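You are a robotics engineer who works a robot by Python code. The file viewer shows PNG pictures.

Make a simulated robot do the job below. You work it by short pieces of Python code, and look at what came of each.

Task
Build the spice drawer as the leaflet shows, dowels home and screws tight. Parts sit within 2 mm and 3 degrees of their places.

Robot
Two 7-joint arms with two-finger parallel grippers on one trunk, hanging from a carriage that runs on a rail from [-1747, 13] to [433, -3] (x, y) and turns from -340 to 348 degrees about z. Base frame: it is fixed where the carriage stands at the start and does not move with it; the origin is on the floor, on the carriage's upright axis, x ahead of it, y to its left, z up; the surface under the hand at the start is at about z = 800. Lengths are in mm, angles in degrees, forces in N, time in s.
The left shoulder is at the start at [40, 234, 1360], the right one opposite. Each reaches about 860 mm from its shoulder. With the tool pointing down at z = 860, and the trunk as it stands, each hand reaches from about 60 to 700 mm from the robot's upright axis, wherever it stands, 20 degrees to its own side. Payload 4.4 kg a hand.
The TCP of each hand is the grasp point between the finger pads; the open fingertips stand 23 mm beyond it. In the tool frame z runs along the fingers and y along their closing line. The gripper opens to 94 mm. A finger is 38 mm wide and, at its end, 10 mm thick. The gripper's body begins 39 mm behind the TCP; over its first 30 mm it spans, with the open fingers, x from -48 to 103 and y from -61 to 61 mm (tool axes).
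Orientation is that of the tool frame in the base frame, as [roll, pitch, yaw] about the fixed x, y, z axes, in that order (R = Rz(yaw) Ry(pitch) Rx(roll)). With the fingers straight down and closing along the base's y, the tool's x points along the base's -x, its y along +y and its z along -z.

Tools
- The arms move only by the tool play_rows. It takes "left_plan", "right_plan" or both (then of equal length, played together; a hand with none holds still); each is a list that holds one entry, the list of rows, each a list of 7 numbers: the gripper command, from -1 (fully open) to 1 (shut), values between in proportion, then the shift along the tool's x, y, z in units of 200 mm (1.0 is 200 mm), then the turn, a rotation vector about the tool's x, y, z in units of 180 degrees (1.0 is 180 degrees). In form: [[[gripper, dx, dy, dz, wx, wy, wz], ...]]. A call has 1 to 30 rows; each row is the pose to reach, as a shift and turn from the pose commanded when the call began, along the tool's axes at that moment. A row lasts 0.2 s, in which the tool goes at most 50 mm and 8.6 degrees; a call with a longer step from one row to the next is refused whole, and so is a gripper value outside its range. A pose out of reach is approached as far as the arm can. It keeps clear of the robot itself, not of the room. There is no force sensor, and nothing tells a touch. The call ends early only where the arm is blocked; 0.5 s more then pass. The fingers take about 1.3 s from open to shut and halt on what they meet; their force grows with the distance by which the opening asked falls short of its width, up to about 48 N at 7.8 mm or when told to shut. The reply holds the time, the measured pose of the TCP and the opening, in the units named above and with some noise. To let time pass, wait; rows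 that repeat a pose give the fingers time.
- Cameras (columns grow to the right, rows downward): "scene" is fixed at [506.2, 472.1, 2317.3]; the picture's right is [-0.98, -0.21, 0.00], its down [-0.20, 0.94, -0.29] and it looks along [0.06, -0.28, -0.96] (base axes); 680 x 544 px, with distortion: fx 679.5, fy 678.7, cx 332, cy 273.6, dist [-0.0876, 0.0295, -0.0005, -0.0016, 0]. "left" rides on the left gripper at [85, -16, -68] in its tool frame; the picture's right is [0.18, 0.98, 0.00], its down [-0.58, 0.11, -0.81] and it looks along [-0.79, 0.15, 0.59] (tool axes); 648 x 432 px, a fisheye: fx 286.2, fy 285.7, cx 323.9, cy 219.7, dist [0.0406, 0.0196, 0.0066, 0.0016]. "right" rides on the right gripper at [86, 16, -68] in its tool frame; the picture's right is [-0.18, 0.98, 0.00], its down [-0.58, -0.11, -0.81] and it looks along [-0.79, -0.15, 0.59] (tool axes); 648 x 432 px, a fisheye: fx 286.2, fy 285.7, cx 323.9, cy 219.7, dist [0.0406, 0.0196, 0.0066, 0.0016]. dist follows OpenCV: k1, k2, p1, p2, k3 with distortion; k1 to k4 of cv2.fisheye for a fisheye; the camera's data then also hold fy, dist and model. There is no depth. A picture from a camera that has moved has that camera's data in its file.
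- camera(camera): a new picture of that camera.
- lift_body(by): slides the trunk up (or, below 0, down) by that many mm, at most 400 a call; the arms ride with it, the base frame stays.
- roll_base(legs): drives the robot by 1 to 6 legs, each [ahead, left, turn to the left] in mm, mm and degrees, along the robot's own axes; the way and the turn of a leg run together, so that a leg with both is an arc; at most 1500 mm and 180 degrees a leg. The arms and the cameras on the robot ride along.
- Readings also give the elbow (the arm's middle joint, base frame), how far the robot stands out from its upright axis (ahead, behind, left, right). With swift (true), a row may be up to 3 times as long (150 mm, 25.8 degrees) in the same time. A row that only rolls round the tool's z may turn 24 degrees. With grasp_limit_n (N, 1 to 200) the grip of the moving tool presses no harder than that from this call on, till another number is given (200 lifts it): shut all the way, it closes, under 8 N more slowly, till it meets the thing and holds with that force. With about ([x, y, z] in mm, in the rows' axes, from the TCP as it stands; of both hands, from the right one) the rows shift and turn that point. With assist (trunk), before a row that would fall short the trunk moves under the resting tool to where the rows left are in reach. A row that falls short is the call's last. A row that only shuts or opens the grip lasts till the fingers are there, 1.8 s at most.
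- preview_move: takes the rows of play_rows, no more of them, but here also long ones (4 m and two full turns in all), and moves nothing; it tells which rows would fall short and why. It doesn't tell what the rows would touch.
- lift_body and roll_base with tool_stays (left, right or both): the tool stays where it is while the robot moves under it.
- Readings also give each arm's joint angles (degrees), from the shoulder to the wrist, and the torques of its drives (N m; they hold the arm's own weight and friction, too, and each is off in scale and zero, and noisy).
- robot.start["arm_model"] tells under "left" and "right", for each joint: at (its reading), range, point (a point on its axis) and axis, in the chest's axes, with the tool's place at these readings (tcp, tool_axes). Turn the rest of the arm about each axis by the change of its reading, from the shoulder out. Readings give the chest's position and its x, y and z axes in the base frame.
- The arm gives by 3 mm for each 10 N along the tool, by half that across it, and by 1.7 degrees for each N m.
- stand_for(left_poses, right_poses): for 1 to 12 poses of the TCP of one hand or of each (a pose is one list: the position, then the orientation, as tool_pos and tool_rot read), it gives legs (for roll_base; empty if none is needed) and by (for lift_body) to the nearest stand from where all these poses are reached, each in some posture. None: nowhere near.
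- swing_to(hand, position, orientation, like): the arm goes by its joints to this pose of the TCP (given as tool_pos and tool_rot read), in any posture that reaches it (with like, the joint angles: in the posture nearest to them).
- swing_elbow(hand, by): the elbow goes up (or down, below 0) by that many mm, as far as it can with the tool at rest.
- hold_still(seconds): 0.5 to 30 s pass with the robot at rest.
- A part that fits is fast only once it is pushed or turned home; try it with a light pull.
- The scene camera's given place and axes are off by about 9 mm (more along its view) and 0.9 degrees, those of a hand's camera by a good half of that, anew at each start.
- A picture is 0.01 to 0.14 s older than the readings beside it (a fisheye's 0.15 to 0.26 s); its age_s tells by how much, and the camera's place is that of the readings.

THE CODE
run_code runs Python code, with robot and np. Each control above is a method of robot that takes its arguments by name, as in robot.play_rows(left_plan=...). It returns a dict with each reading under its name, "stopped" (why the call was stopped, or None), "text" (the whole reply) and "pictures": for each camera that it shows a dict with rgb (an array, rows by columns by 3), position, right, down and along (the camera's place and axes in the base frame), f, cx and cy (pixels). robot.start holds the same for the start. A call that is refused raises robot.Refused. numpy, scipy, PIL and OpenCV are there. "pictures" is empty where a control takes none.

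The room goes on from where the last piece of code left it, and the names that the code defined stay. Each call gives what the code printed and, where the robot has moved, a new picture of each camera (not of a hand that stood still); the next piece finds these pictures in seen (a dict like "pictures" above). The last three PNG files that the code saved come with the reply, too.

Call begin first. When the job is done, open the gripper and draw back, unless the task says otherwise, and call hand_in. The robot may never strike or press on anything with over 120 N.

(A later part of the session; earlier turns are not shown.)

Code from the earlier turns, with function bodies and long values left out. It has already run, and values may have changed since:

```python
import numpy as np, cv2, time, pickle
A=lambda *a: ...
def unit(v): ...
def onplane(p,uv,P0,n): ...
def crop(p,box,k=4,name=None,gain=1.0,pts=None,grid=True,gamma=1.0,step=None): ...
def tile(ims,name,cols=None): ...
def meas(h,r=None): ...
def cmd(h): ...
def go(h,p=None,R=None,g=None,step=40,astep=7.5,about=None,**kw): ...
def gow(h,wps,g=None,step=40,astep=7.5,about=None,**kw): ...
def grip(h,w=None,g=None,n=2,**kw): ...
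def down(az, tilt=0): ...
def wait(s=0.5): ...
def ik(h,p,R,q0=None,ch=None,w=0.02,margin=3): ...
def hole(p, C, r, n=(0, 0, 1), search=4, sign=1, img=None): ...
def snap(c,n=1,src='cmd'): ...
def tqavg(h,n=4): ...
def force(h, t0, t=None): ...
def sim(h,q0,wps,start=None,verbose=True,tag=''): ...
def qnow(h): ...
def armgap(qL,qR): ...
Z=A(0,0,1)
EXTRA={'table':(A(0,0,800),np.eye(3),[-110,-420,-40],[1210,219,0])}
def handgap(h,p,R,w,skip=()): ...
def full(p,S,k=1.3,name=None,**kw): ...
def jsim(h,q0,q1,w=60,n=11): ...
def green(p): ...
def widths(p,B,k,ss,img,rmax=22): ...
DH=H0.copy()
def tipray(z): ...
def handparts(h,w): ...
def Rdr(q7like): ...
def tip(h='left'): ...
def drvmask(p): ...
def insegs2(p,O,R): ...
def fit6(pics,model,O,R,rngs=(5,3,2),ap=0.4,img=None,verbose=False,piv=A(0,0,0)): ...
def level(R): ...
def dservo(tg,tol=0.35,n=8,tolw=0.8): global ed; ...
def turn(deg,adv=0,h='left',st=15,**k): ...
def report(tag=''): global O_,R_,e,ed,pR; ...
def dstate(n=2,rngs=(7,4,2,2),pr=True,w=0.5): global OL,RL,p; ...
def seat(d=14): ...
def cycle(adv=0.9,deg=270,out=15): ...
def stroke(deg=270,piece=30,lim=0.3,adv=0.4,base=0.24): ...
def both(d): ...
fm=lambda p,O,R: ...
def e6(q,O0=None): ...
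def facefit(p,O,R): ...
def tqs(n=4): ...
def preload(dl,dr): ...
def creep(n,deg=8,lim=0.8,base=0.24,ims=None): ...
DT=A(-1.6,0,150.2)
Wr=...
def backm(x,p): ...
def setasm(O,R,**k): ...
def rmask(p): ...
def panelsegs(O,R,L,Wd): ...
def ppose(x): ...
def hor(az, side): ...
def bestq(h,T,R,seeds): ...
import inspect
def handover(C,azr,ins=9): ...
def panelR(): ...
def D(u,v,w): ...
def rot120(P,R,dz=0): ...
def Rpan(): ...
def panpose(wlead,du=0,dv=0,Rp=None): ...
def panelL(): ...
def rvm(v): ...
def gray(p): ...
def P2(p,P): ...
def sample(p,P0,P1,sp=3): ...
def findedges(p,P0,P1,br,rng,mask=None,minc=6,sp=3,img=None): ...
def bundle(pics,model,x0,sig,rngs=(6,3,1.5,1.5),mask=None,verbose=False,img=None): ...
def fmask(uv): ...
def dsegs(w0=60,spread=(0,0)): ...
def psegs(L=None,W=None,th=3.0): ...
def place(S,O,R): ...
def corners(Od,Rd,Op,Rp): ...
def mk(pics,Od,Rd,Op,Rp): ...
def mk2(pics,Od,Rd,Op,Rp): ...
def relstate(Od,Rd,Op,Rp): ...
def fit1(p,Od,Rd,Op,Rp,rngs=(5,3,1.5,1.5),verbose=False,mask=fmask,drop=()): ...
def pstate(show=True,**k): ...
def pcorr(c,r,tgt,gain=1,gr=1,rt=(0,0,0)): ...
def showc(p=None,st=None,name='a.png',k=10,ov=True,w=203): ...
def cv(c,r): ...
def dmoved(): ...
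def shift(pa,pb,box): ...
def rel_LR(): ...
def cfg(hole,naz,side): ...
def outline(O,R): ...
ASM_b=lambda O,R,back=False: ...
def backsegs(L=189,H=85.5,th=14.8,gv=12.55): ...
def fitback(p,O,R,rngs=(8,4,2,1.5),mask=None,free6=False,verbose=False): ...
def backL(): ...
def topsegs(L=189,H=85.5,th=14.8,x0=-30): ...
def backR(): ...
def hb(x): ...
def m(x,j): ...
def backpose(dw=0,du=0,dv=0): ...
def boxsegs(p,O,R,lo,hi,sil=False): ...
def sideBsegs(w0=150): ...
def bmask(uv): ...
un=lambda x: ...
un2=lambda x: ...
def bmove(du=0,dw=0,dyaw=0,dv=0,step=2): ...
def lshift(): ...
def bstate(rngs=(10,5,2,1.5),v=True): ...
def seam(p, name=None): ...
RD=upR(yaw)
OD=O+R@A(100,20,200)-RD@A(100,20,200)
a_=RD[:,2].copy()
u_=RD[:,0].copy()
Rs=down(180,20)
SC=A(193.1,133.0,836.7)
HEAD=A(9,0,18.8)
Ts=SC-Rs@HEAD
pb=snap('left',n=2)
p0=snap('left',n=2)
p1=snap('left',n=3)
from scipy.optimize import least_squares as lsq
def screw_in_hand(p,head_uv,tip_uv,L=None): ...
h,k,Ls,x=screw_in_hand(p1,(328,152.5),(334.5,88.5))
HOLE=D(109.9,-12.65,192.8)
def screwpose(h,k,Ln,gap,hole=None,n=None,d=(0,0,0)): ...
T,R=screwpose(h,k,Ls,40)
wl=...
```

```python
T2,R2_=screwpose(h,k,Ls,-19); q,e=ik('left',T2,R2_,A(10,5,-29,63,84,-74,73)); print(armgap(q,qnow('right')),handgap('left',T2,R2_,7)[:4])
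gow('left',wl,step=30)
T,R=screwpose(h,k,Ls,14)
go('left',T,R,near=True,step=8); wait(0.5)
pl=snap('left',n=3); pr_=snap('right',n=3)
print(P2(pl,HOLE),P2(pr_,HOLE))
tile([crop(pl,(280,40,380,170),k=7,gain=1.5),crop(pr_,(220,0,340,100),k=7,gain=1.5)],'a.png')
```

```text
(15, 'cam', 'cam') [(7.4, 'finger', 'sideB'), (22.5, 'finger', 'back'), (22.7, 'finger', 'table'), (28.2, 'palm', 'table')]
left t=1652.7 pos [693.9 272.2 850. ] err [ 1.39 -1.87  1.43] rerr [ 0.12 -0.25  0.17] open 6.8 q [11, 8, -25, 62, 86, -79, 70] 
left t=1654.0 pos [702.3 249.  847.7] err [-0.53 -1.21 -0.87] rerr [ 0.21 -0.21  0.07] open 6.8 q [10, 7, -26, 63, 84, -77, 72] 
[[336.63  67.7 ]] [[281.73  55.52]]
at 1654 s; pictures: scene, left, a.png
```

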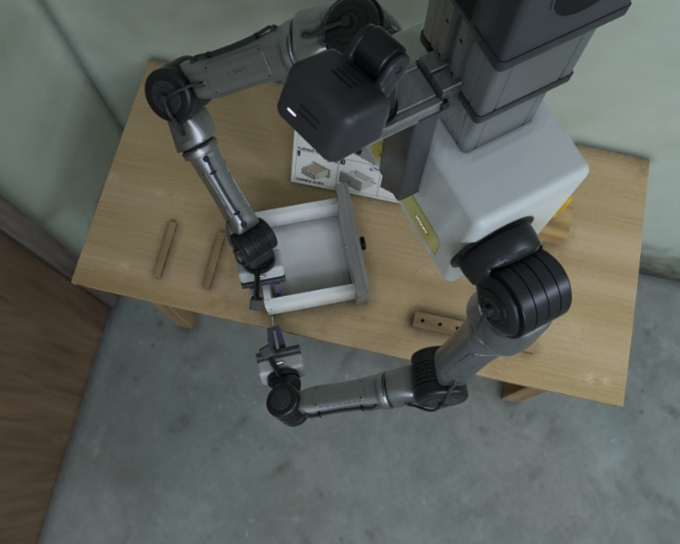

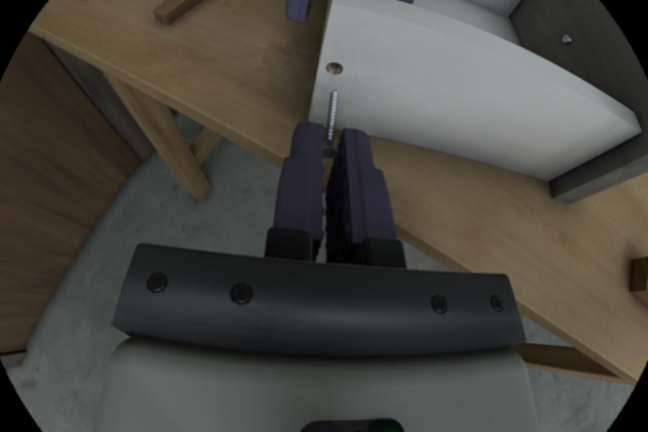

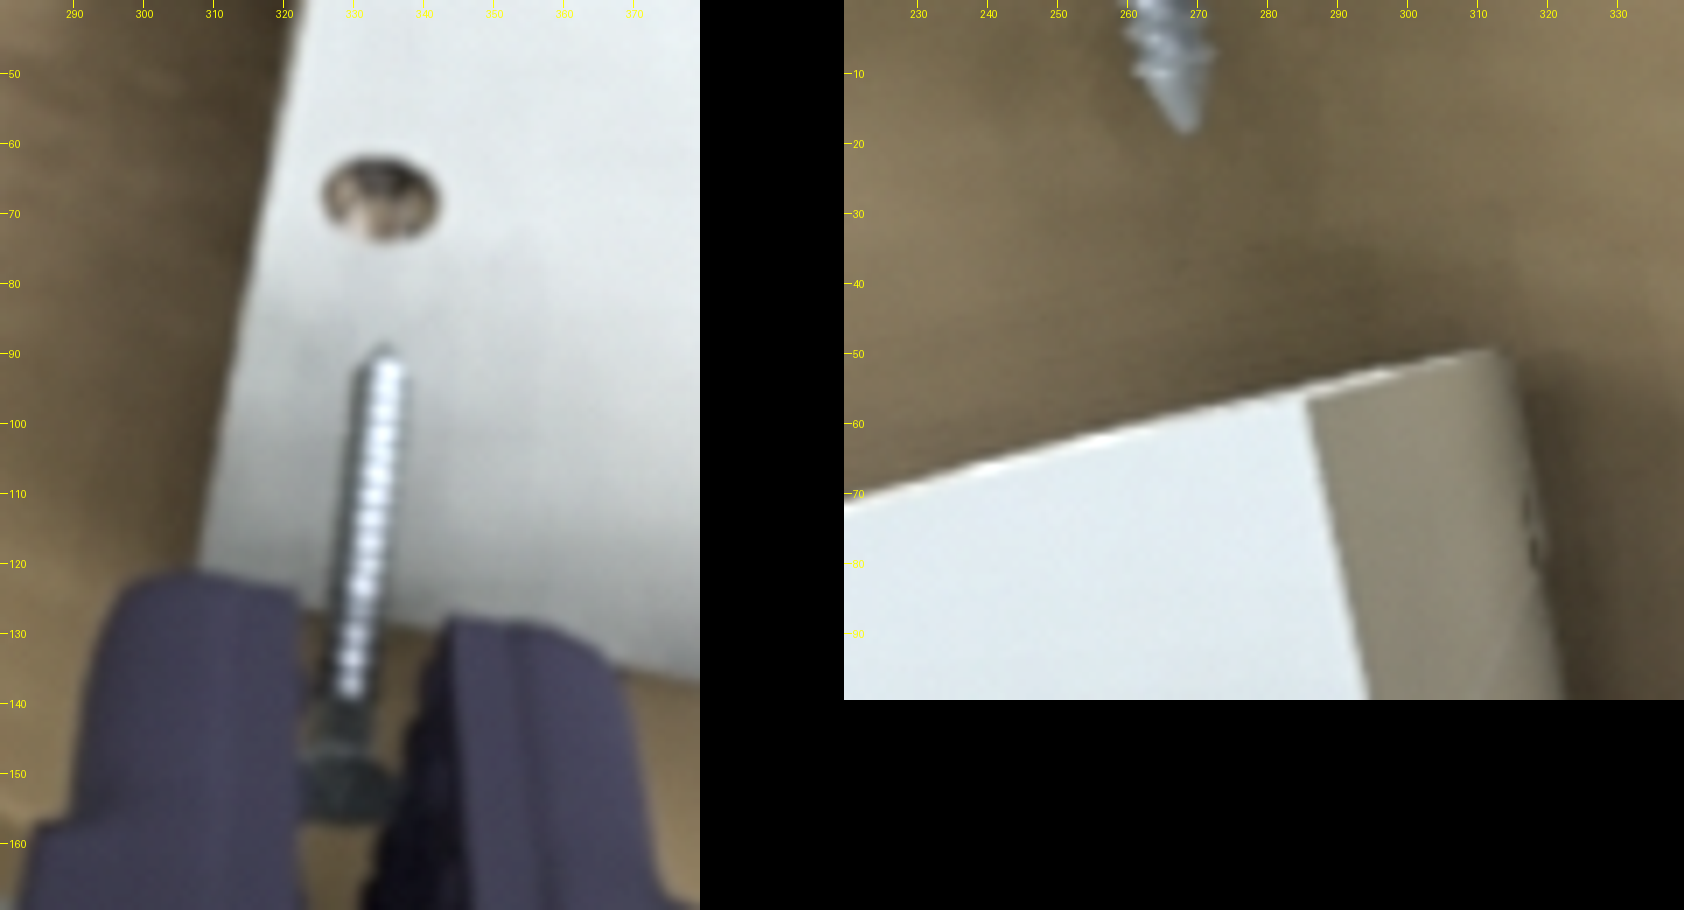

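```python
def ray(p,uv):
    C=A(p['position']); X=np.ravel(onplane(p,uv,C+A(p['along'])*100,A(p['along']))); return C,unit(X-C)
def fitside(p,O0,R0,s=1,rngs=(8,4,2,1.5),mask=None,names=('Bti','Bto','Bte','Bvi'),verbose=False,sig=(3,3,3,0.3,0.3,0.5)):
    piv=O0+R0@A(100*s,20,200)
    un=lambda x:(piv+x[:3]+rvm(x[3:6])@(O0-piv),rvm(x[3:6])@R0)
    M=np.diag([s,1,1.])
    S=[(M@q[0],M@q[1],None if q[2] is None else M@q[2],q[3]) for q in sideBsegs(120) if q[3] in names]
    x,e,n=bundle([p],lambda x,j:place(S,*un(x)),np.zeros(6),list(sig),rngs=rngs,mask=mask,verbose=verbose)
    return un(x),x,e,n
def tri2(rays):
    Am=sum(np.eye(3)-np.outer(d,d) for c,d in rays); b=sum((np.eye(3)-np.outer(d,d))@c for c,d in rays)
    X=np.linalg.solve(Am,b); return X,[round(float(np.linalg.norm(np.cross(X-c,d))),2) for c,d in rays]
def leftray(pl,hole_uv,uv,H=None):
    H=HOLE if H is None else H
    C,d0=ray(pl,hole_uv); C2=H-d0*np.linalg.norm(H-C)   # shift camera so the hole matches
    return RD.T@(C2-H),RD.T@ray(pl,uv)[1]
HL0=A(109.9,-12.65,192.8)
(Or,Rr_),x,e,n=fitside(pr_,OD,RD,names=('Bti','Bto','Bte'),verbose=True); print(np.round(x,2))
def rightray(p,uv,O,R,H0=None):
    C,d=ray(p,uv); return R.T@(C-O)-(HL0 if H0 is None else H0),R.T@d
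print(tri2([rightray(pr_,(268.3,18.5),Or,Rr_),leftray(pl,(334.0,68.0),(334.6,88.7))]))
print(hole(pl,HOLE,3.9,n=u_))
```

```text
0 Bti 78 0.0 0.1 | 0 Bto 82 0.0 0.06 | 0 Bte 19 0.01 0.07 | 
[ 0.55  0.27  3.31 -0.09  0.32 -0.12]
(array([12.79, -0.83, -1.53]), [0.13, 0.13])
(array([731.53, 187.53, 849.49]), np.float64(4.048084392789835), 0.2584262651701473, 73.3462386068315)
at 1654 s; pictures: none, as the robot has not moved
```

```python
def lmove(du=0,dv=0,dw=0,step=3,R=None):
    pL,RL_=cmd('left'); go('left',pL+u_*du+Z*dv+a_*dw,RL_ if R is None else R,near=True,step=step,contact=True,quiet=True); wait(0.5)
def views(bl=(295,45,375,165),br=(230,0,330,100),k=8):
    global pl,pr_
    pl=snap('left',n=2); pr_=snap('right',n=2)
    tile([crop(pl,bl,k=k,gain=1.5),crop(pr_,br,k=k,gain=1.5)],'a.png')
lmove(-8.8,0.8,1.5); views()
print(hole(pl,HOLE,4.0,n=u_))
```

```text
(array([731.87, 187.68, 850.23]), np.float64(4.255583878005398), 0.5026708320717138, 60.909145939809655)
at 1656 s; pictures: scene, left, a.png
```

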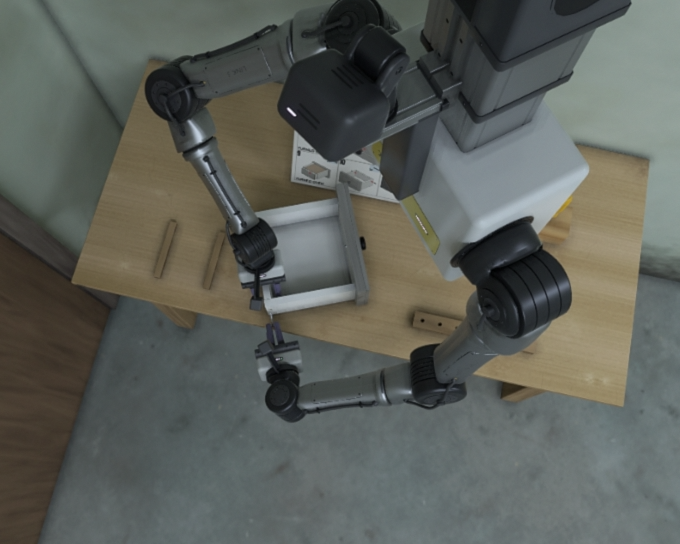

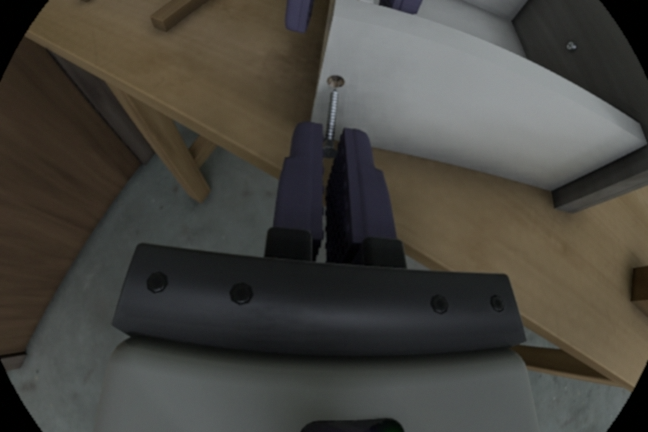

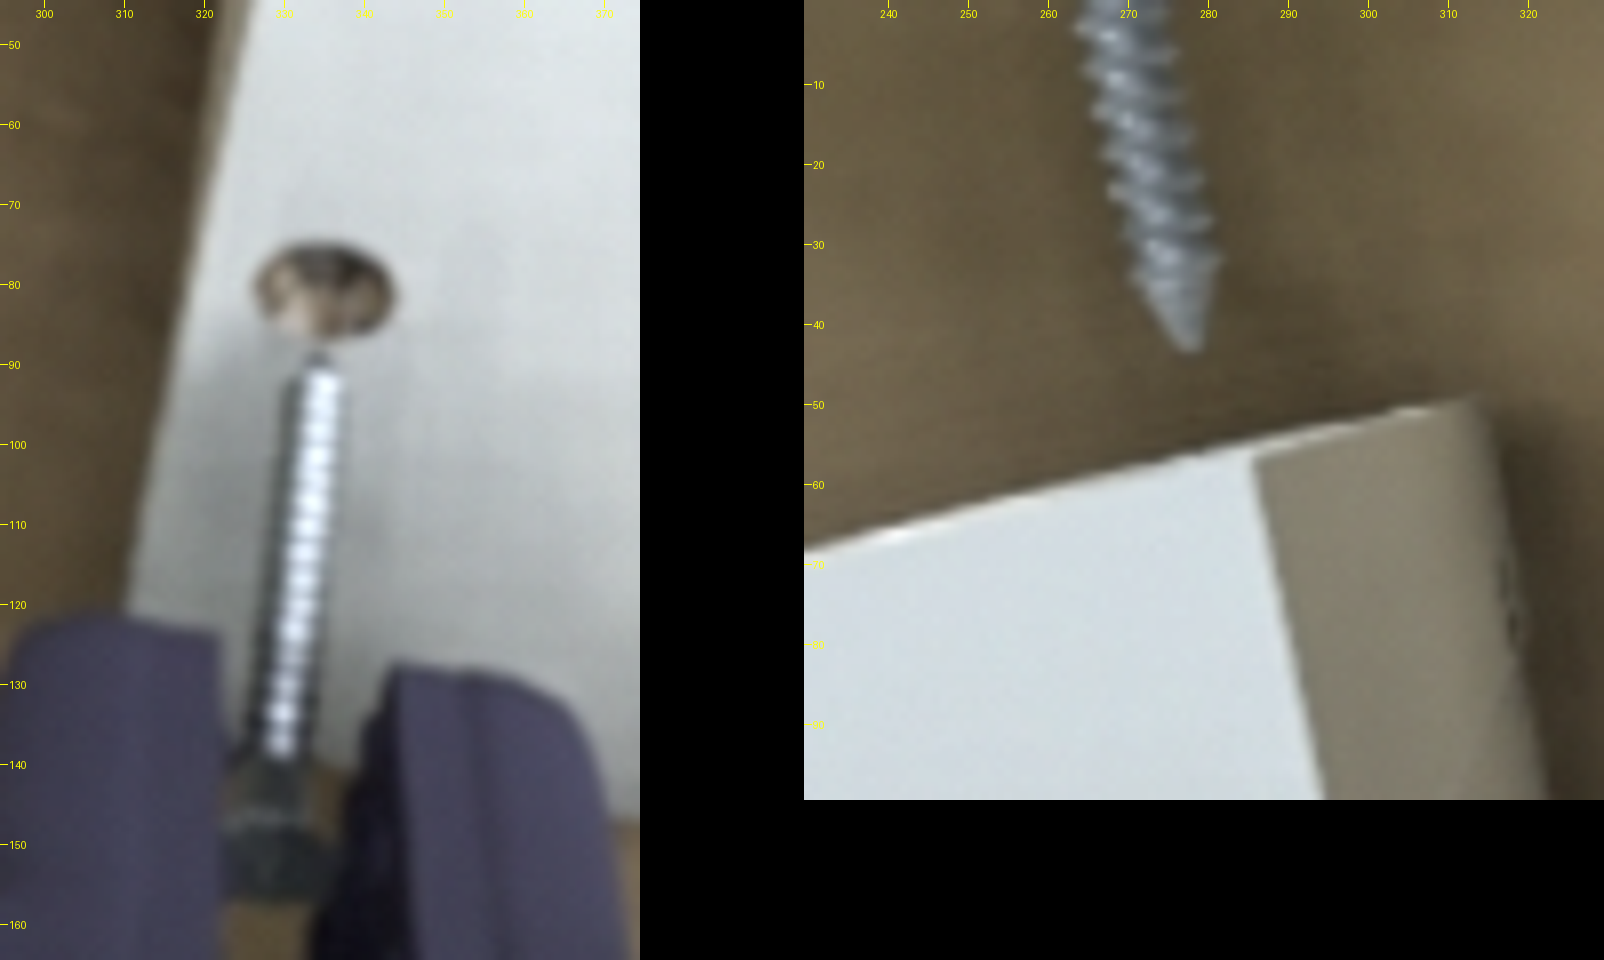

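```python
(Or,Rr_),x,e,n=fitside(pr_,Or,Rr_,names=('Bti','Bto','Bte'),sig=(3,3,0.3,0.1,0.1,0.3))
X1,e1=tri2([rightray(pr_,(277.5,43.2),Or,Rr_),leftray(pl,(335.2,80.8),(334.4,88.3))]); print(X1,e1)
for uv in [(276,33),(270,3)]:
    c,d=rightray(pr_,uv,Or,Rr_); print(c+d*((X1[1]-c[1])/d[1]))
```

```text
[ 4.24 -0.64 -0.24] [0.17, 0.17]
[ 7.59 -0.64 -0.19]
[17.52 -0.64 -0.05]
at 1656 s; pictures: none, as the robot has not moved
```

```python
pref=pr_
def rshift(p): return np.round(shift(pref,p,(268,60,305,118)),2)[:2],np.round(shift(pref,p,(236,128,300,170)),2)[:2]
def gapw(p,x0=255,x1=285):
    g=gray(p); out=[]
    for xx in range(x0,x1):
        col=g[105:150,xx]; i=col.argmin(); base=np.median(col[max(0,i-9):i+9]); out.append(np.clip(base-col[max(0,i-4):i+5],0,None).sum()/base)
    return round(float(np.mean(out)),2)
print(gapw(pref)); depth=-4.24
for du,dv,dw in [(-5,0.5,0.2),(-4,0,0),(-4,0,0),(-4,0,0),(-2,0,0),(-1.5,0,0),(-1.5,0,0),(-1.2,0,0)]:
    lmove(du,dv,dw,step=2); depth-=du
    p=snap('right',n=2); s=rshift(p); print(round(depth,1),s,gapw(p))
    if np.abs(s[0]).max()>2.6: break
views()
```

```text
2.51
0.8 (array([ 0.07, -0.1 ]), array([-0.04, -0.07])) 2.48
4.8 (array([0.06, 0.93]), array([-0.12,  0.65])) 1.99
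8.8 (array([1.17, 0.73]), array([0.21, 0.44])) 1.35
12.8 (array([1.06, 1.27]), array([0.15, 0.79])) 1.4
14.8 (array([1.92, 4.8 ]), array([0.13, 0.68])) 1.43
at 1663 s; pictures: scene, left, a.png
```

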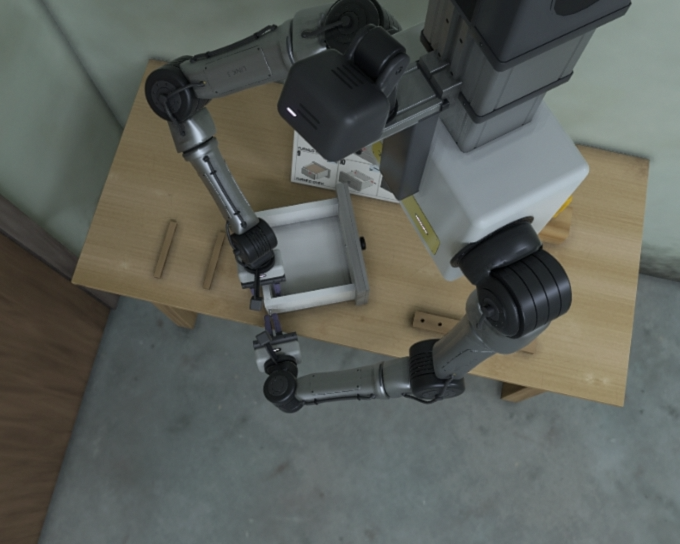

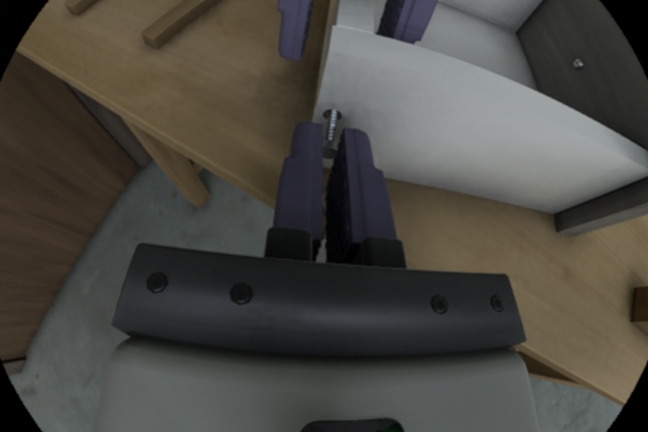

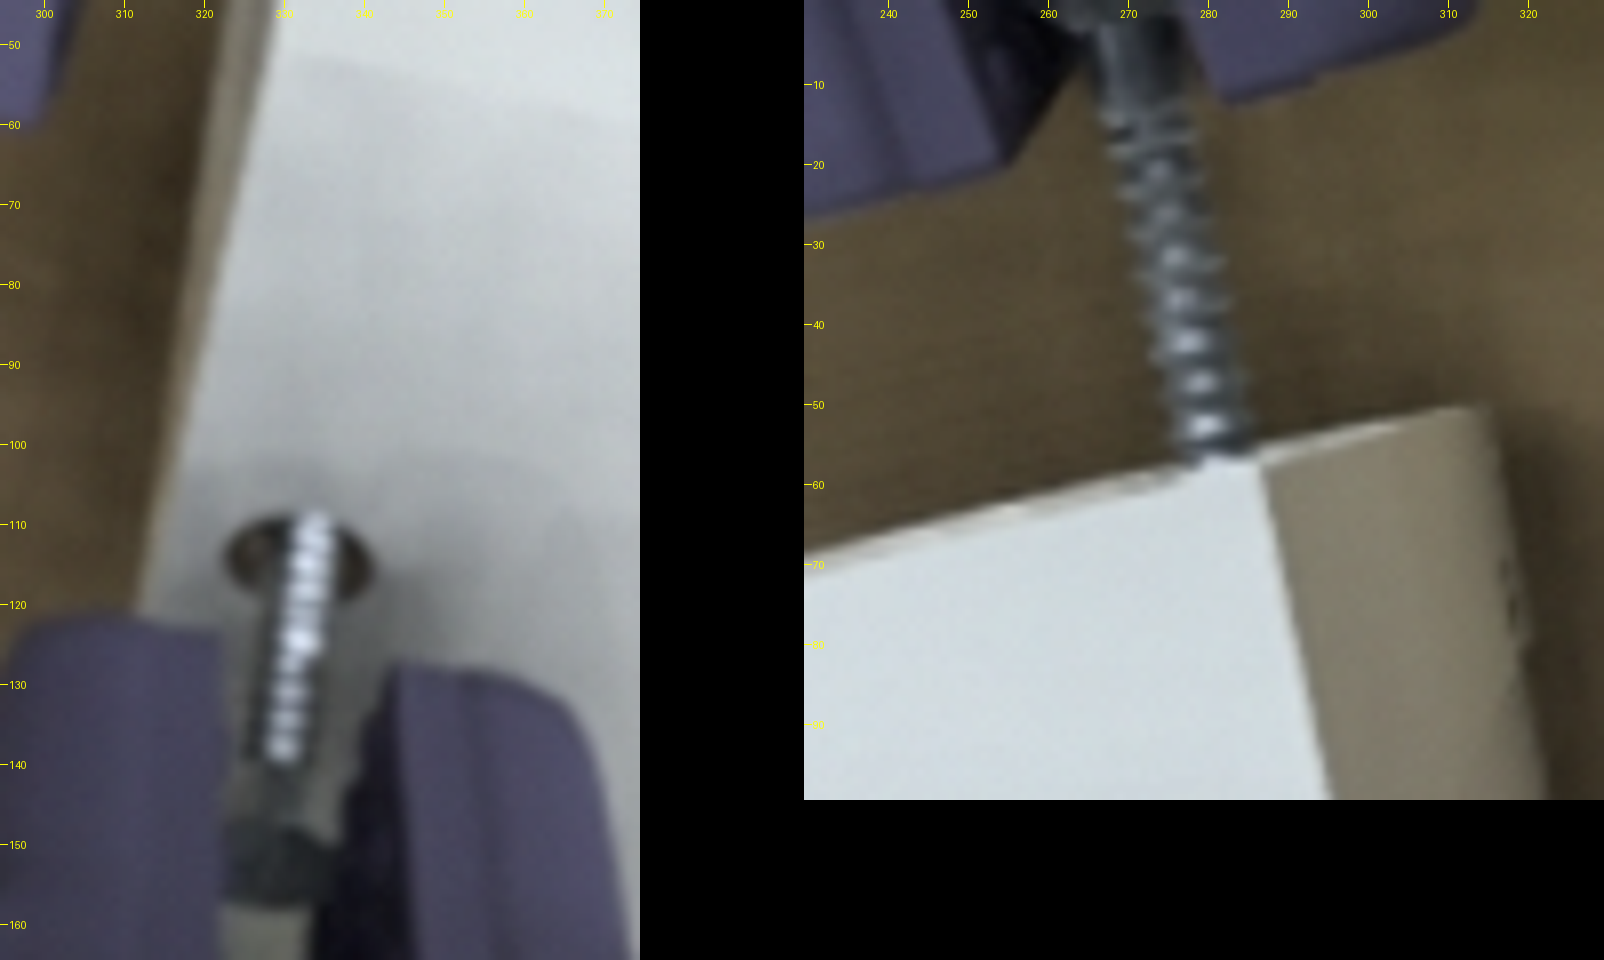

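```python
def rside(p,prev):
    return fitside(p,*prev,names=('Bti','Bto','Bte'),sig=(3,3,0.3,0.1,0.1,0.3),mask=lambda uv:(np.abs(uv[:,0]-281)<9)&(uv[:,1]<64))
def rpt(p,uv,OR,v=0):
    c,d=rightray(p,uv,*OR); return c+d*((v-c[1])/d[1])
RS0=(Or,Rr_)
RS,x,e,n=rside(pr_,RS0); print(np.round(RD.T@x[:3],2))
for uv in [(270.5,2),(272.3,14),(281,55)]: print(rpt(pr_,uv,RS))
pL,RL_=meas('left'); print(RD.T@(pL+RL_@h-HOLE), RD.T@(cmd('left')[0]+cmd('left')[1]@h-HOLE))
crop(pr_,(200,0,360,180),k=5,gain=1.8,name='a.png')
```

```text
[-0.14  0.73  0.3 ]
[17.68  0.    0.14]
[13.82  0.   -0.09]
[ 0.31  0.   -0.11]
[20.18  2.09  0.21] [20.58  1.3   1.7 ]
at 1663 s; pictures: a.png
```

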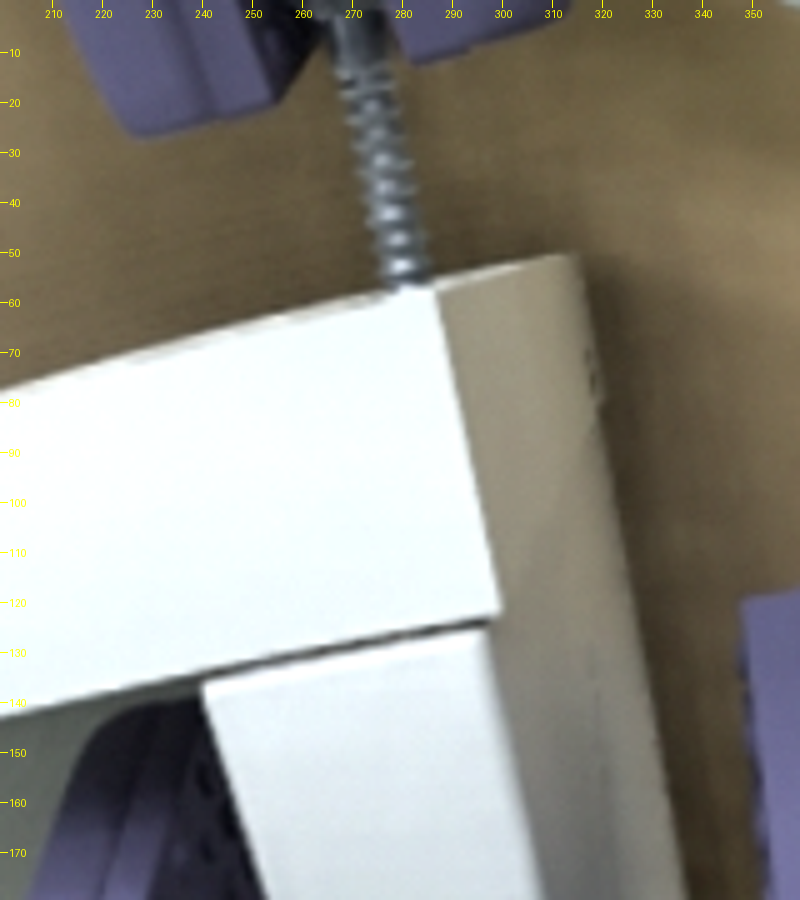

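```python
def corner_state(p,prev):
    RS,x,e,n=rside(p,prev)
    O,R=RS
    # back's top: end edge and inner long edge, in the side's frame
    S=lambda y:place([(A(94.5+y[0],22.25,187+y[1]),A(94.5+y[0],22.25,198.5+y[1]),A(-1,0,0),'te'),(A(60,22.25,185.5+y[1]),A(92,22.25,185.5+y[1]),A(0,0,1),'ti')],O,R)
    y,e2,n2=bundle([p],lambda y,j:S(y),np.zeros(2),[2,2],rngs=(5,2,1.5))
    return RS,np.round(RD.T@x[:3],2),np.round(y,2)
print(corner_state(pref,RS0)[1:],corner_state(pr_,RS0)[1:])
t0=tqavg('left')
for du,dv,dw in [(0,-0.8,-0.3),(-1.3,0,0),(-1.2,0,0),(-1.2,0,0),(-1.2,0,0)]:
    lmove(du,dv,dw,step=2); depth-=du
    p=snap('right',n=2); RS,mv,y=corner_state(p,RS0); pL,RL_=meas('left')
    print(round(depth,1),mv,y,gapw(p),np.round(RD.T@(pL+RL_@h-HOLE),1),np.round(RD.T@np.ravel(force('left',t0))[:3],1))
    if mv[0]<-1.0: break
views(br=(210,0,330,150),k=6)
```

```text
(array([-0., -0., -0.]), array([-0.14,  0.2 ])) (array([-0.14,  0.73,  0.3 ]), array([0.1 , 0.23]))
14.8 [-0.14  0.76  0.3 ] [0.1  0.24] 1.44 [19.6  0.3  1. ] [-0.2 -0.5  0.2]
16.1 [-0.14  0.72  0.26] [0.1  0.22] 1.43 [18.   1.5  0.2] [-0.3  0.5 -0.9]
17.3 [-0.15  0.78  0.24] [0.1  0.24] 1.46 [17.   1.1 -0.4] [-0.9  0.2 -1.2]
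18.5 [-0.21  1.12  0.28] [-0.03  0.53] 2.06 [16.9 -0.   0.5] [-1.3 -1.3  0.4]
19.7 [-0.29  1.53  0.4 ] [-0.06  0.67] 2.2 [15.8  0.2  2.8] [-1.8 -1.3  0.3]
at 1669 s; pictures: scene, left, a.png
```

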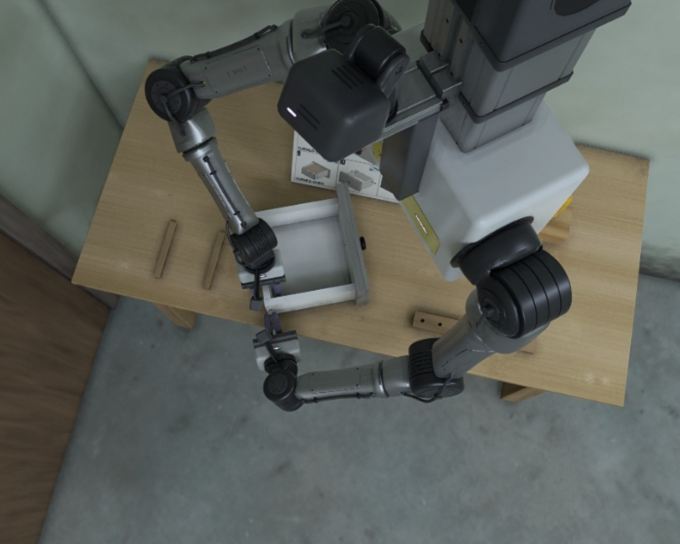

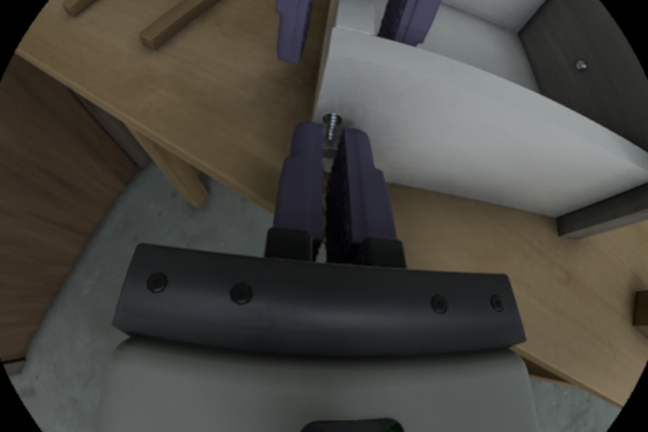

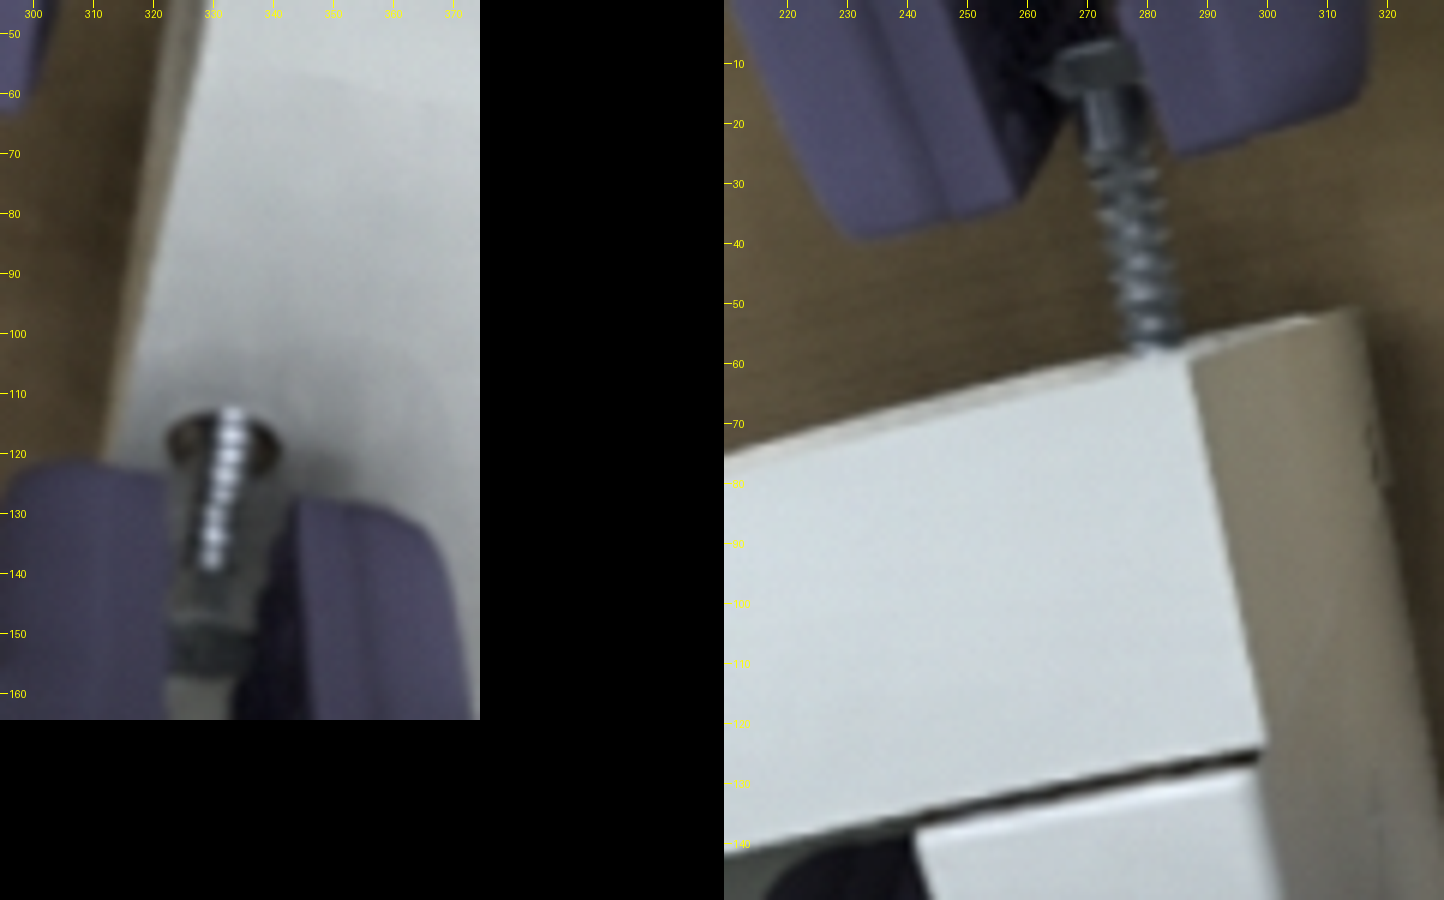

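```python
grip('left',g=1,n=3,near=True,contact=True,grasp_limit_n=5,quiet=True)
grip('left',w=16,near=True,contact=True,grasp_limit_n=200); wait(0.5)
lmove(12,0,0,step=3); lmove(30,0,0,step=10)
views(bl=(290,20,380,140),br=(210,0,330,150),k=6)
RS,mv,y=corner_state(pr_,RS0); print(mv,y)
```

```text
left t=1670.7 pos [716.4 218.8 849.2] err [-0.7  -1.95  0.13] rerr [ 0.21 -0.21  0.17] open 15.9 q [9, 4, -27, 63, 82, -75, 73] 
[-0.14  0.83  0.31] [-0.1   0.63]
at 1675 s; pictures: scene, left, a.png
```

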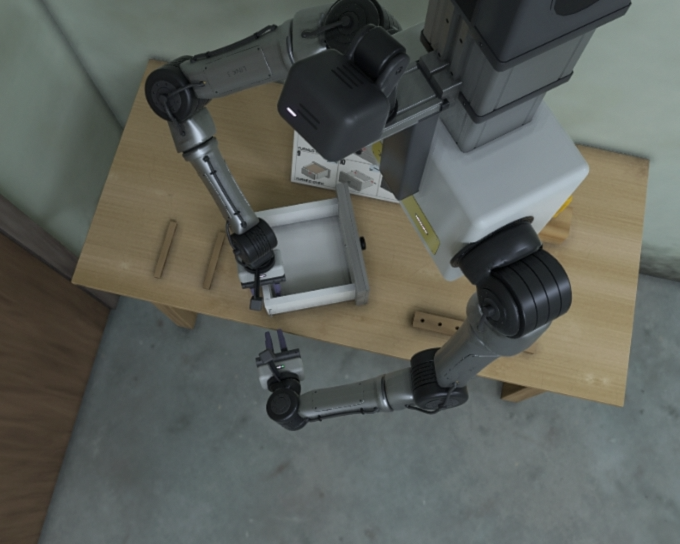

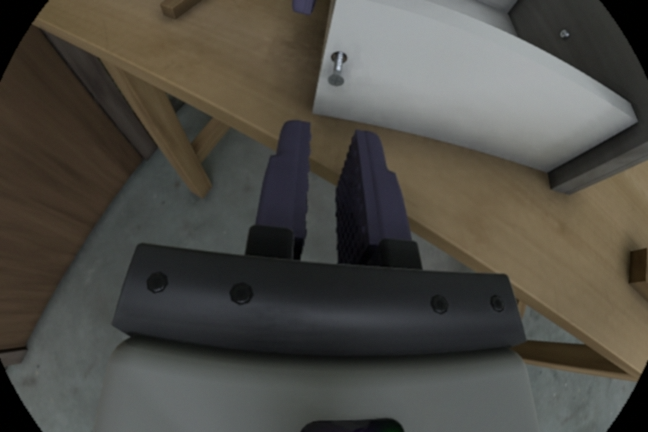

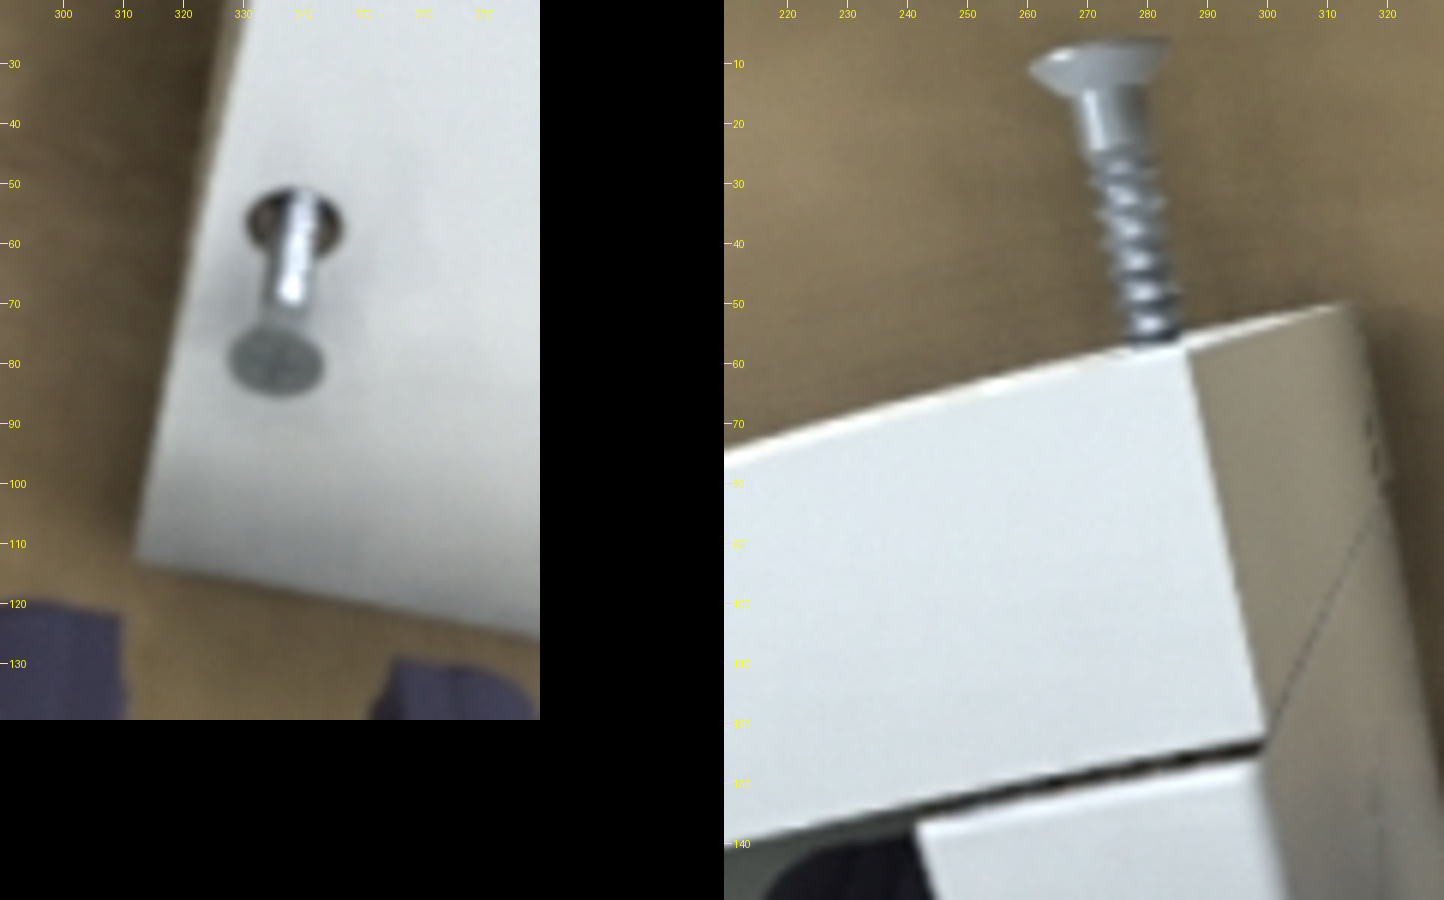

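```python
print(DH,[ (np.round(w_[0]).tolist(),np.round(w_[1][:,2],2).tolist()) for w_ in Wr])
wl=[(A(680,310,875),cmd('left')[1]),(A(580,400,930),down(255,-35)),(A(480,430,950),down(200,5)),(A(330,380,935),down(180,15)),(A(190,260,925),down(175,20)),(A(130,120,940),down(155,20)),(A(205,-30,985),down(112,10))]
sim('left',qnow('left'),wl+[(A(243,-120,1035),down(106,0)),(A(244,-158,1030),down(106,0)),(A(244,-158,959),down(106,0))])
```

```text
[ 244.41 -157.48  870.09] [([600.0, 380.0, 975.0], [0.38, -0.92, -0.1]), ([500.0, 340.0, 975.0], [0.38, -0.89, -0.26]), ([330.0, 240.0, 975.0], [0.35, -0.83, -0.42]), ([215.0, 80.0, 995.0], [0.29, -0.71, -0.64]), ([230.0, -70.0, 1050.0], [0.03, -0.08, -1.0]), ([246.0, -159.0, 1045.0], [0.0, 0.0, -1.0])]
 left [680. 310. 875.] q [11, 12, -23, 66, 87, -83, 74] elb [ 342.  317. 1055.] clr 96 body/table e 0 mg 32
 left [580. 400. 930.] q [18, 32, -38, 90, 69, -100, 68] elb [ 287.  423. 1108.] clr 152 body/table e 0 mg 15
 left [480. 430. 950.] q [7, 57, -47, 120, 40, -75, 32] elb [ 153.  465. 1193.] clr 239 body/table e 0 mg 16
 left [330. 380. 935.] q [-17, 79, -52, 128, 15, -39, 34] elb [  69.  474. 1315.] clr 196 body/table e 0 mg 16
 left [190. 260. 925.] q [-47, 79, -55, 125, -46, -35, 74] elb [  31.  442. 1332.] clr 143 cam/table e 0 mg 15
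 left [130. 120. 940.] q [-54, 68, -66, 122, -60, -40, 55] elb [  -5.  378. 1303.] clr 144 cam/table e 0 mg 12
 left [205. -30. 985.] q [-45, 44, -84, 130, -37, -74, -19] elb [   0.  253. 1203.] clr 160 body/drivers e 0 mg 14
 left [ 243. -120. 1035.] q [-51, 24, -89, 123, -51, -95, -32] elb [  18.  117. 1188.] clr 150 body/leaflet e 0 mg 15
 left [ 244. -158. 1030.] q [-52, 19, -90, 116, -52, -94, -29] elb [  29.   88. 1188.] clr 116 body/leaflet e 0 mg 14
 left [ 244. -158.  959.] q [-48, 19, -86, 107, -46, -86, -26] elb [  45.   98. 1164.] clr 85 body/leaflet e 0 mg 16
at 1675 s; pictures: none, as the robot has not moved
```

```python
wl[-1]=(A(215,-45,985),down(108,10))
gow('left',wl[:1],near=True,step=20,quiet=True)
gow('left',wl[1:])
grip('left',w=52,quiet=True); wait(0.5)
pa=snap('left',n=2)
DH2=DH.copy()
full(pa,[(DH2,DH2+A(0,0,126))],k=1.8,name='a.png')
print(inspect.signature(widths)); 
print(widths(pa,DH2,Z,[40,60,80,100,115],green(pa)))
```

```text
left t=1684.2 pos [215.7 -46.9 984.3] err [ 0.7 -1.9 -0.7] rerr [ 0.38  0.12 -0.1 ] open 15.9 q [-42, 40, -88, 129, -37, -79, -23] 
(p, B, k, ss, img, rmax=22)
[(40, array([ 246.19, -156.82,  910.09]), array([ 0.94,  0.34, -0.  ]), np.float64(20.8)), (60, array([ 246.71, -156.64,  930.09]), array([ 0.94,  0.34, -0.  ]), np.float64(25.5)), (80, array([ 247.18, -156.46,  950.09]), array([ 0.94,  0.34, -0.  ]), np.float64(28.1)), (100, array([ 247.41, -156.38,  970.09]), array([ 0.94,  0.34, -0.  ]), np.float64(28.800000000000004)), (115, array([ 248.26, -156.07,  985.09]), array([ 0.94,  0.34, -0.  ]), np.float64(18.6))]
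at 1686 s; pictures: scene, left, a.png
```

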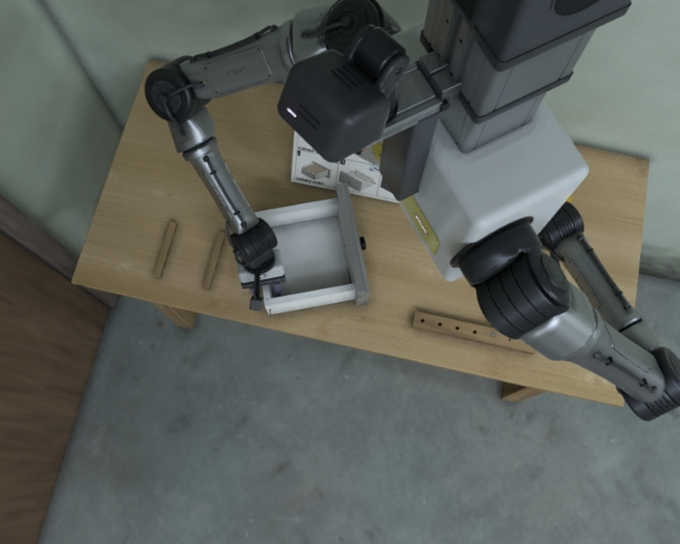

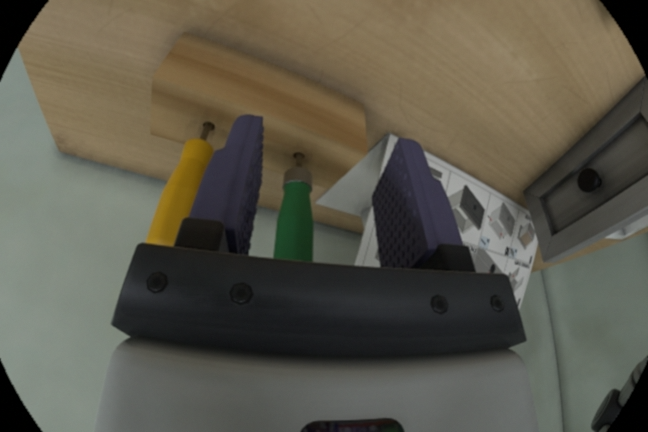

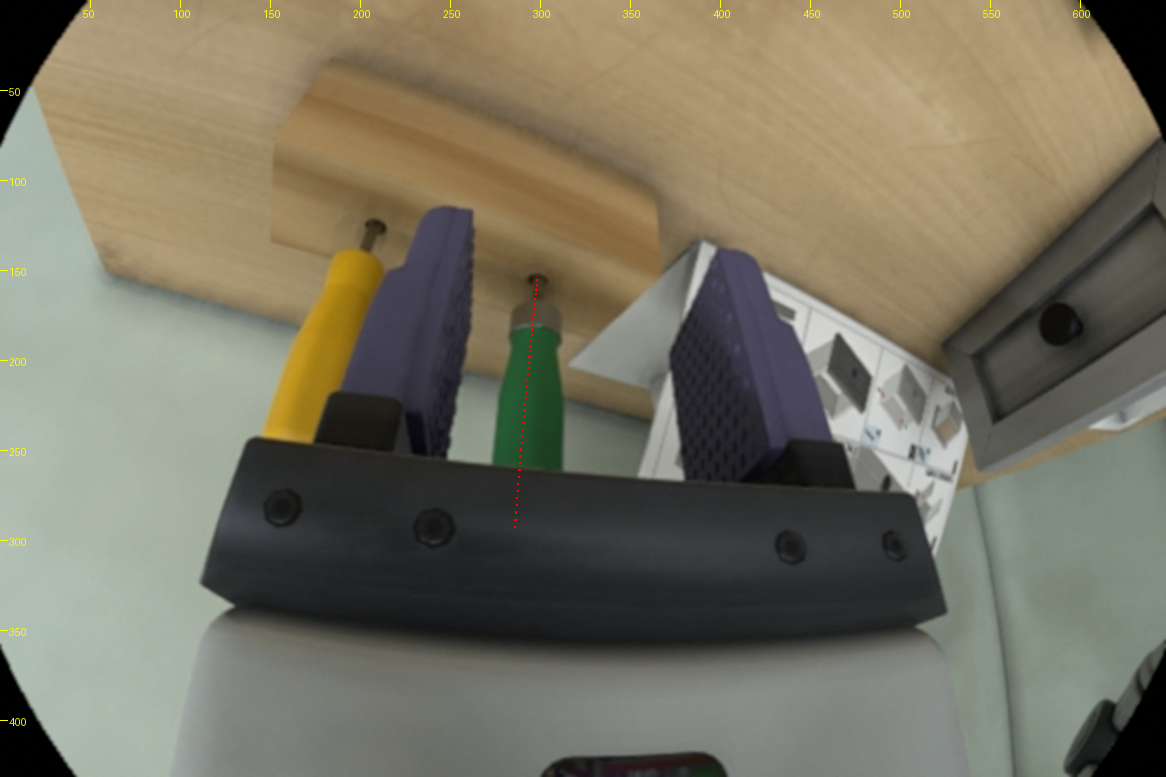

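```python
print('DT',DT); 
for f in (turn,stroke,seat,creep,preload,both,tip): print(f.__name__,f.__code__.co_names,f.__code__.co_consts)
T2,R2_=A(170,-50,1000),down(150,15)
print(handgap('left',T2,R2_,52)[:3]); sim('left',qnow('left'),[(T2,R2_)])
go('left',T2,R2_); wait(0.5); pb=snap('left',n=2)
wa=widths(pa,DH2,Z,[40,50,60,70,80,90],green(pa)); wb=widths(pb,DH2,Z,[40,50,60,70,80,90],green(pb))
for a,b in zip(wa,wb):
    M=np.array([a[2][:2],b[2][:2]]); print(a[0],np.linalg.solve(M,[a[2]@a[1]-a[2][2]*a[1][2],b[2]@b[1]-b[2][2]*b[1][2]]),a[3],b[3],b[2])
full(pb,[(DH2,DH2+A(0,0,126))],k=1.5,name='a.png')
```

```text
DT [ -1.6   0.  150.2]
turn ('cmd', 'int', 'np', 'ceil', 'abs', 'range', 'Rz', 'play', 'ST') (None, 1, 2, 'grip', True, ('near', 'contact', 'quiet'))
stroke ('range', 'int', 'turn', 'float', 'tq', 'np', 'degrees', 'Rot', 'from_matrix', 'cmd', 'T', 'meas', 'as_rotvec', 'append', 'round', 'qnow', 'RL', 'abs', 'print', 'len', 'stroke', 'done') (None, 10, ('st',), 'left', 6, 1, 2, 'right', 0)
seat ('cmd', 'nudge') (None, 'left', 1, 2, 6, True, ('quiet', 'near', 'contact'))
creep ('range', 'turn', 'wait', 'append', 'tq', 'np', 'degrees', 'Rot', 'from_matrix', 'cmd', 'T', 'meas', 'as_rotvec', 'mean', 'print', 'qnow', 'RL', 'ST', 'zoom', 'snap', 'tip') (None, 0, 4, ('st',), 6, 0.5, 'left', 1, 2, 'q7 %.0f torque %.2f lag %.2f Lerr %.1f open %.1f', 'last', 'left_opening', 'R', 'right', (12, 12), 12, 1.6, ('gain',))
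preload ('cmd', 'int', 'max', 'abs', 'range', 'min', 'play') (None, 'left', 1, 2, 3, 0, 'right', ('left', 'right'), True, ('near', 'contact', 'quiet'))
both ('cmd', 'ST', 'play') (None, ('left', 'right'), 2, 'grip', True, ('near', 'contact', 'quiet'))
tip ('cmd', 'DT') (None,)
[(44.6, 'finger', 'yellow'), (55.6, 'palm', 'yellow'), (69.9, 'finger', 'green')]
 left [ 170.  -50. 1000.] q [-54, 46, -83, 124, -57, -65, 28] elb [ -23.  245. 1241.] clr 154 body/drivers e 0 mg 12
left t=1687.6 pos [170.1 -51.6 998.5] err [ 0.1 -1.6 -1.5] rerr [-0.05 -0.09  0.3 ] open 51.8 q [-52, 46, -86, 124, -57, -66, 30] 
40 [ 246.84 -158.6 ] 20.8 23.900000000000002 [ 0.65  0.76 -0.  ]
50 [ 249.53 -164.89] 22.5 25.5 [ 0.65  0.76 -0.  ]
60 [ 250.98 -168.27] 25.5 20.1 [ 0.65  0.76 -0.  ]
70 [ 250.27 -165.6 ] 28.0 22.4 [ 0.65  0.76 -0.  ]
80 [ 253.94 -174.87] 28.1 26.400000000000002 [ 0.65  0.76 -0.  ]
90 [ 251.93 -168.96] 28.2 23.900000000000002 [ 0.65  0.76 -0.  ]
at 1688 s; pictures: scene, left, a.png
```

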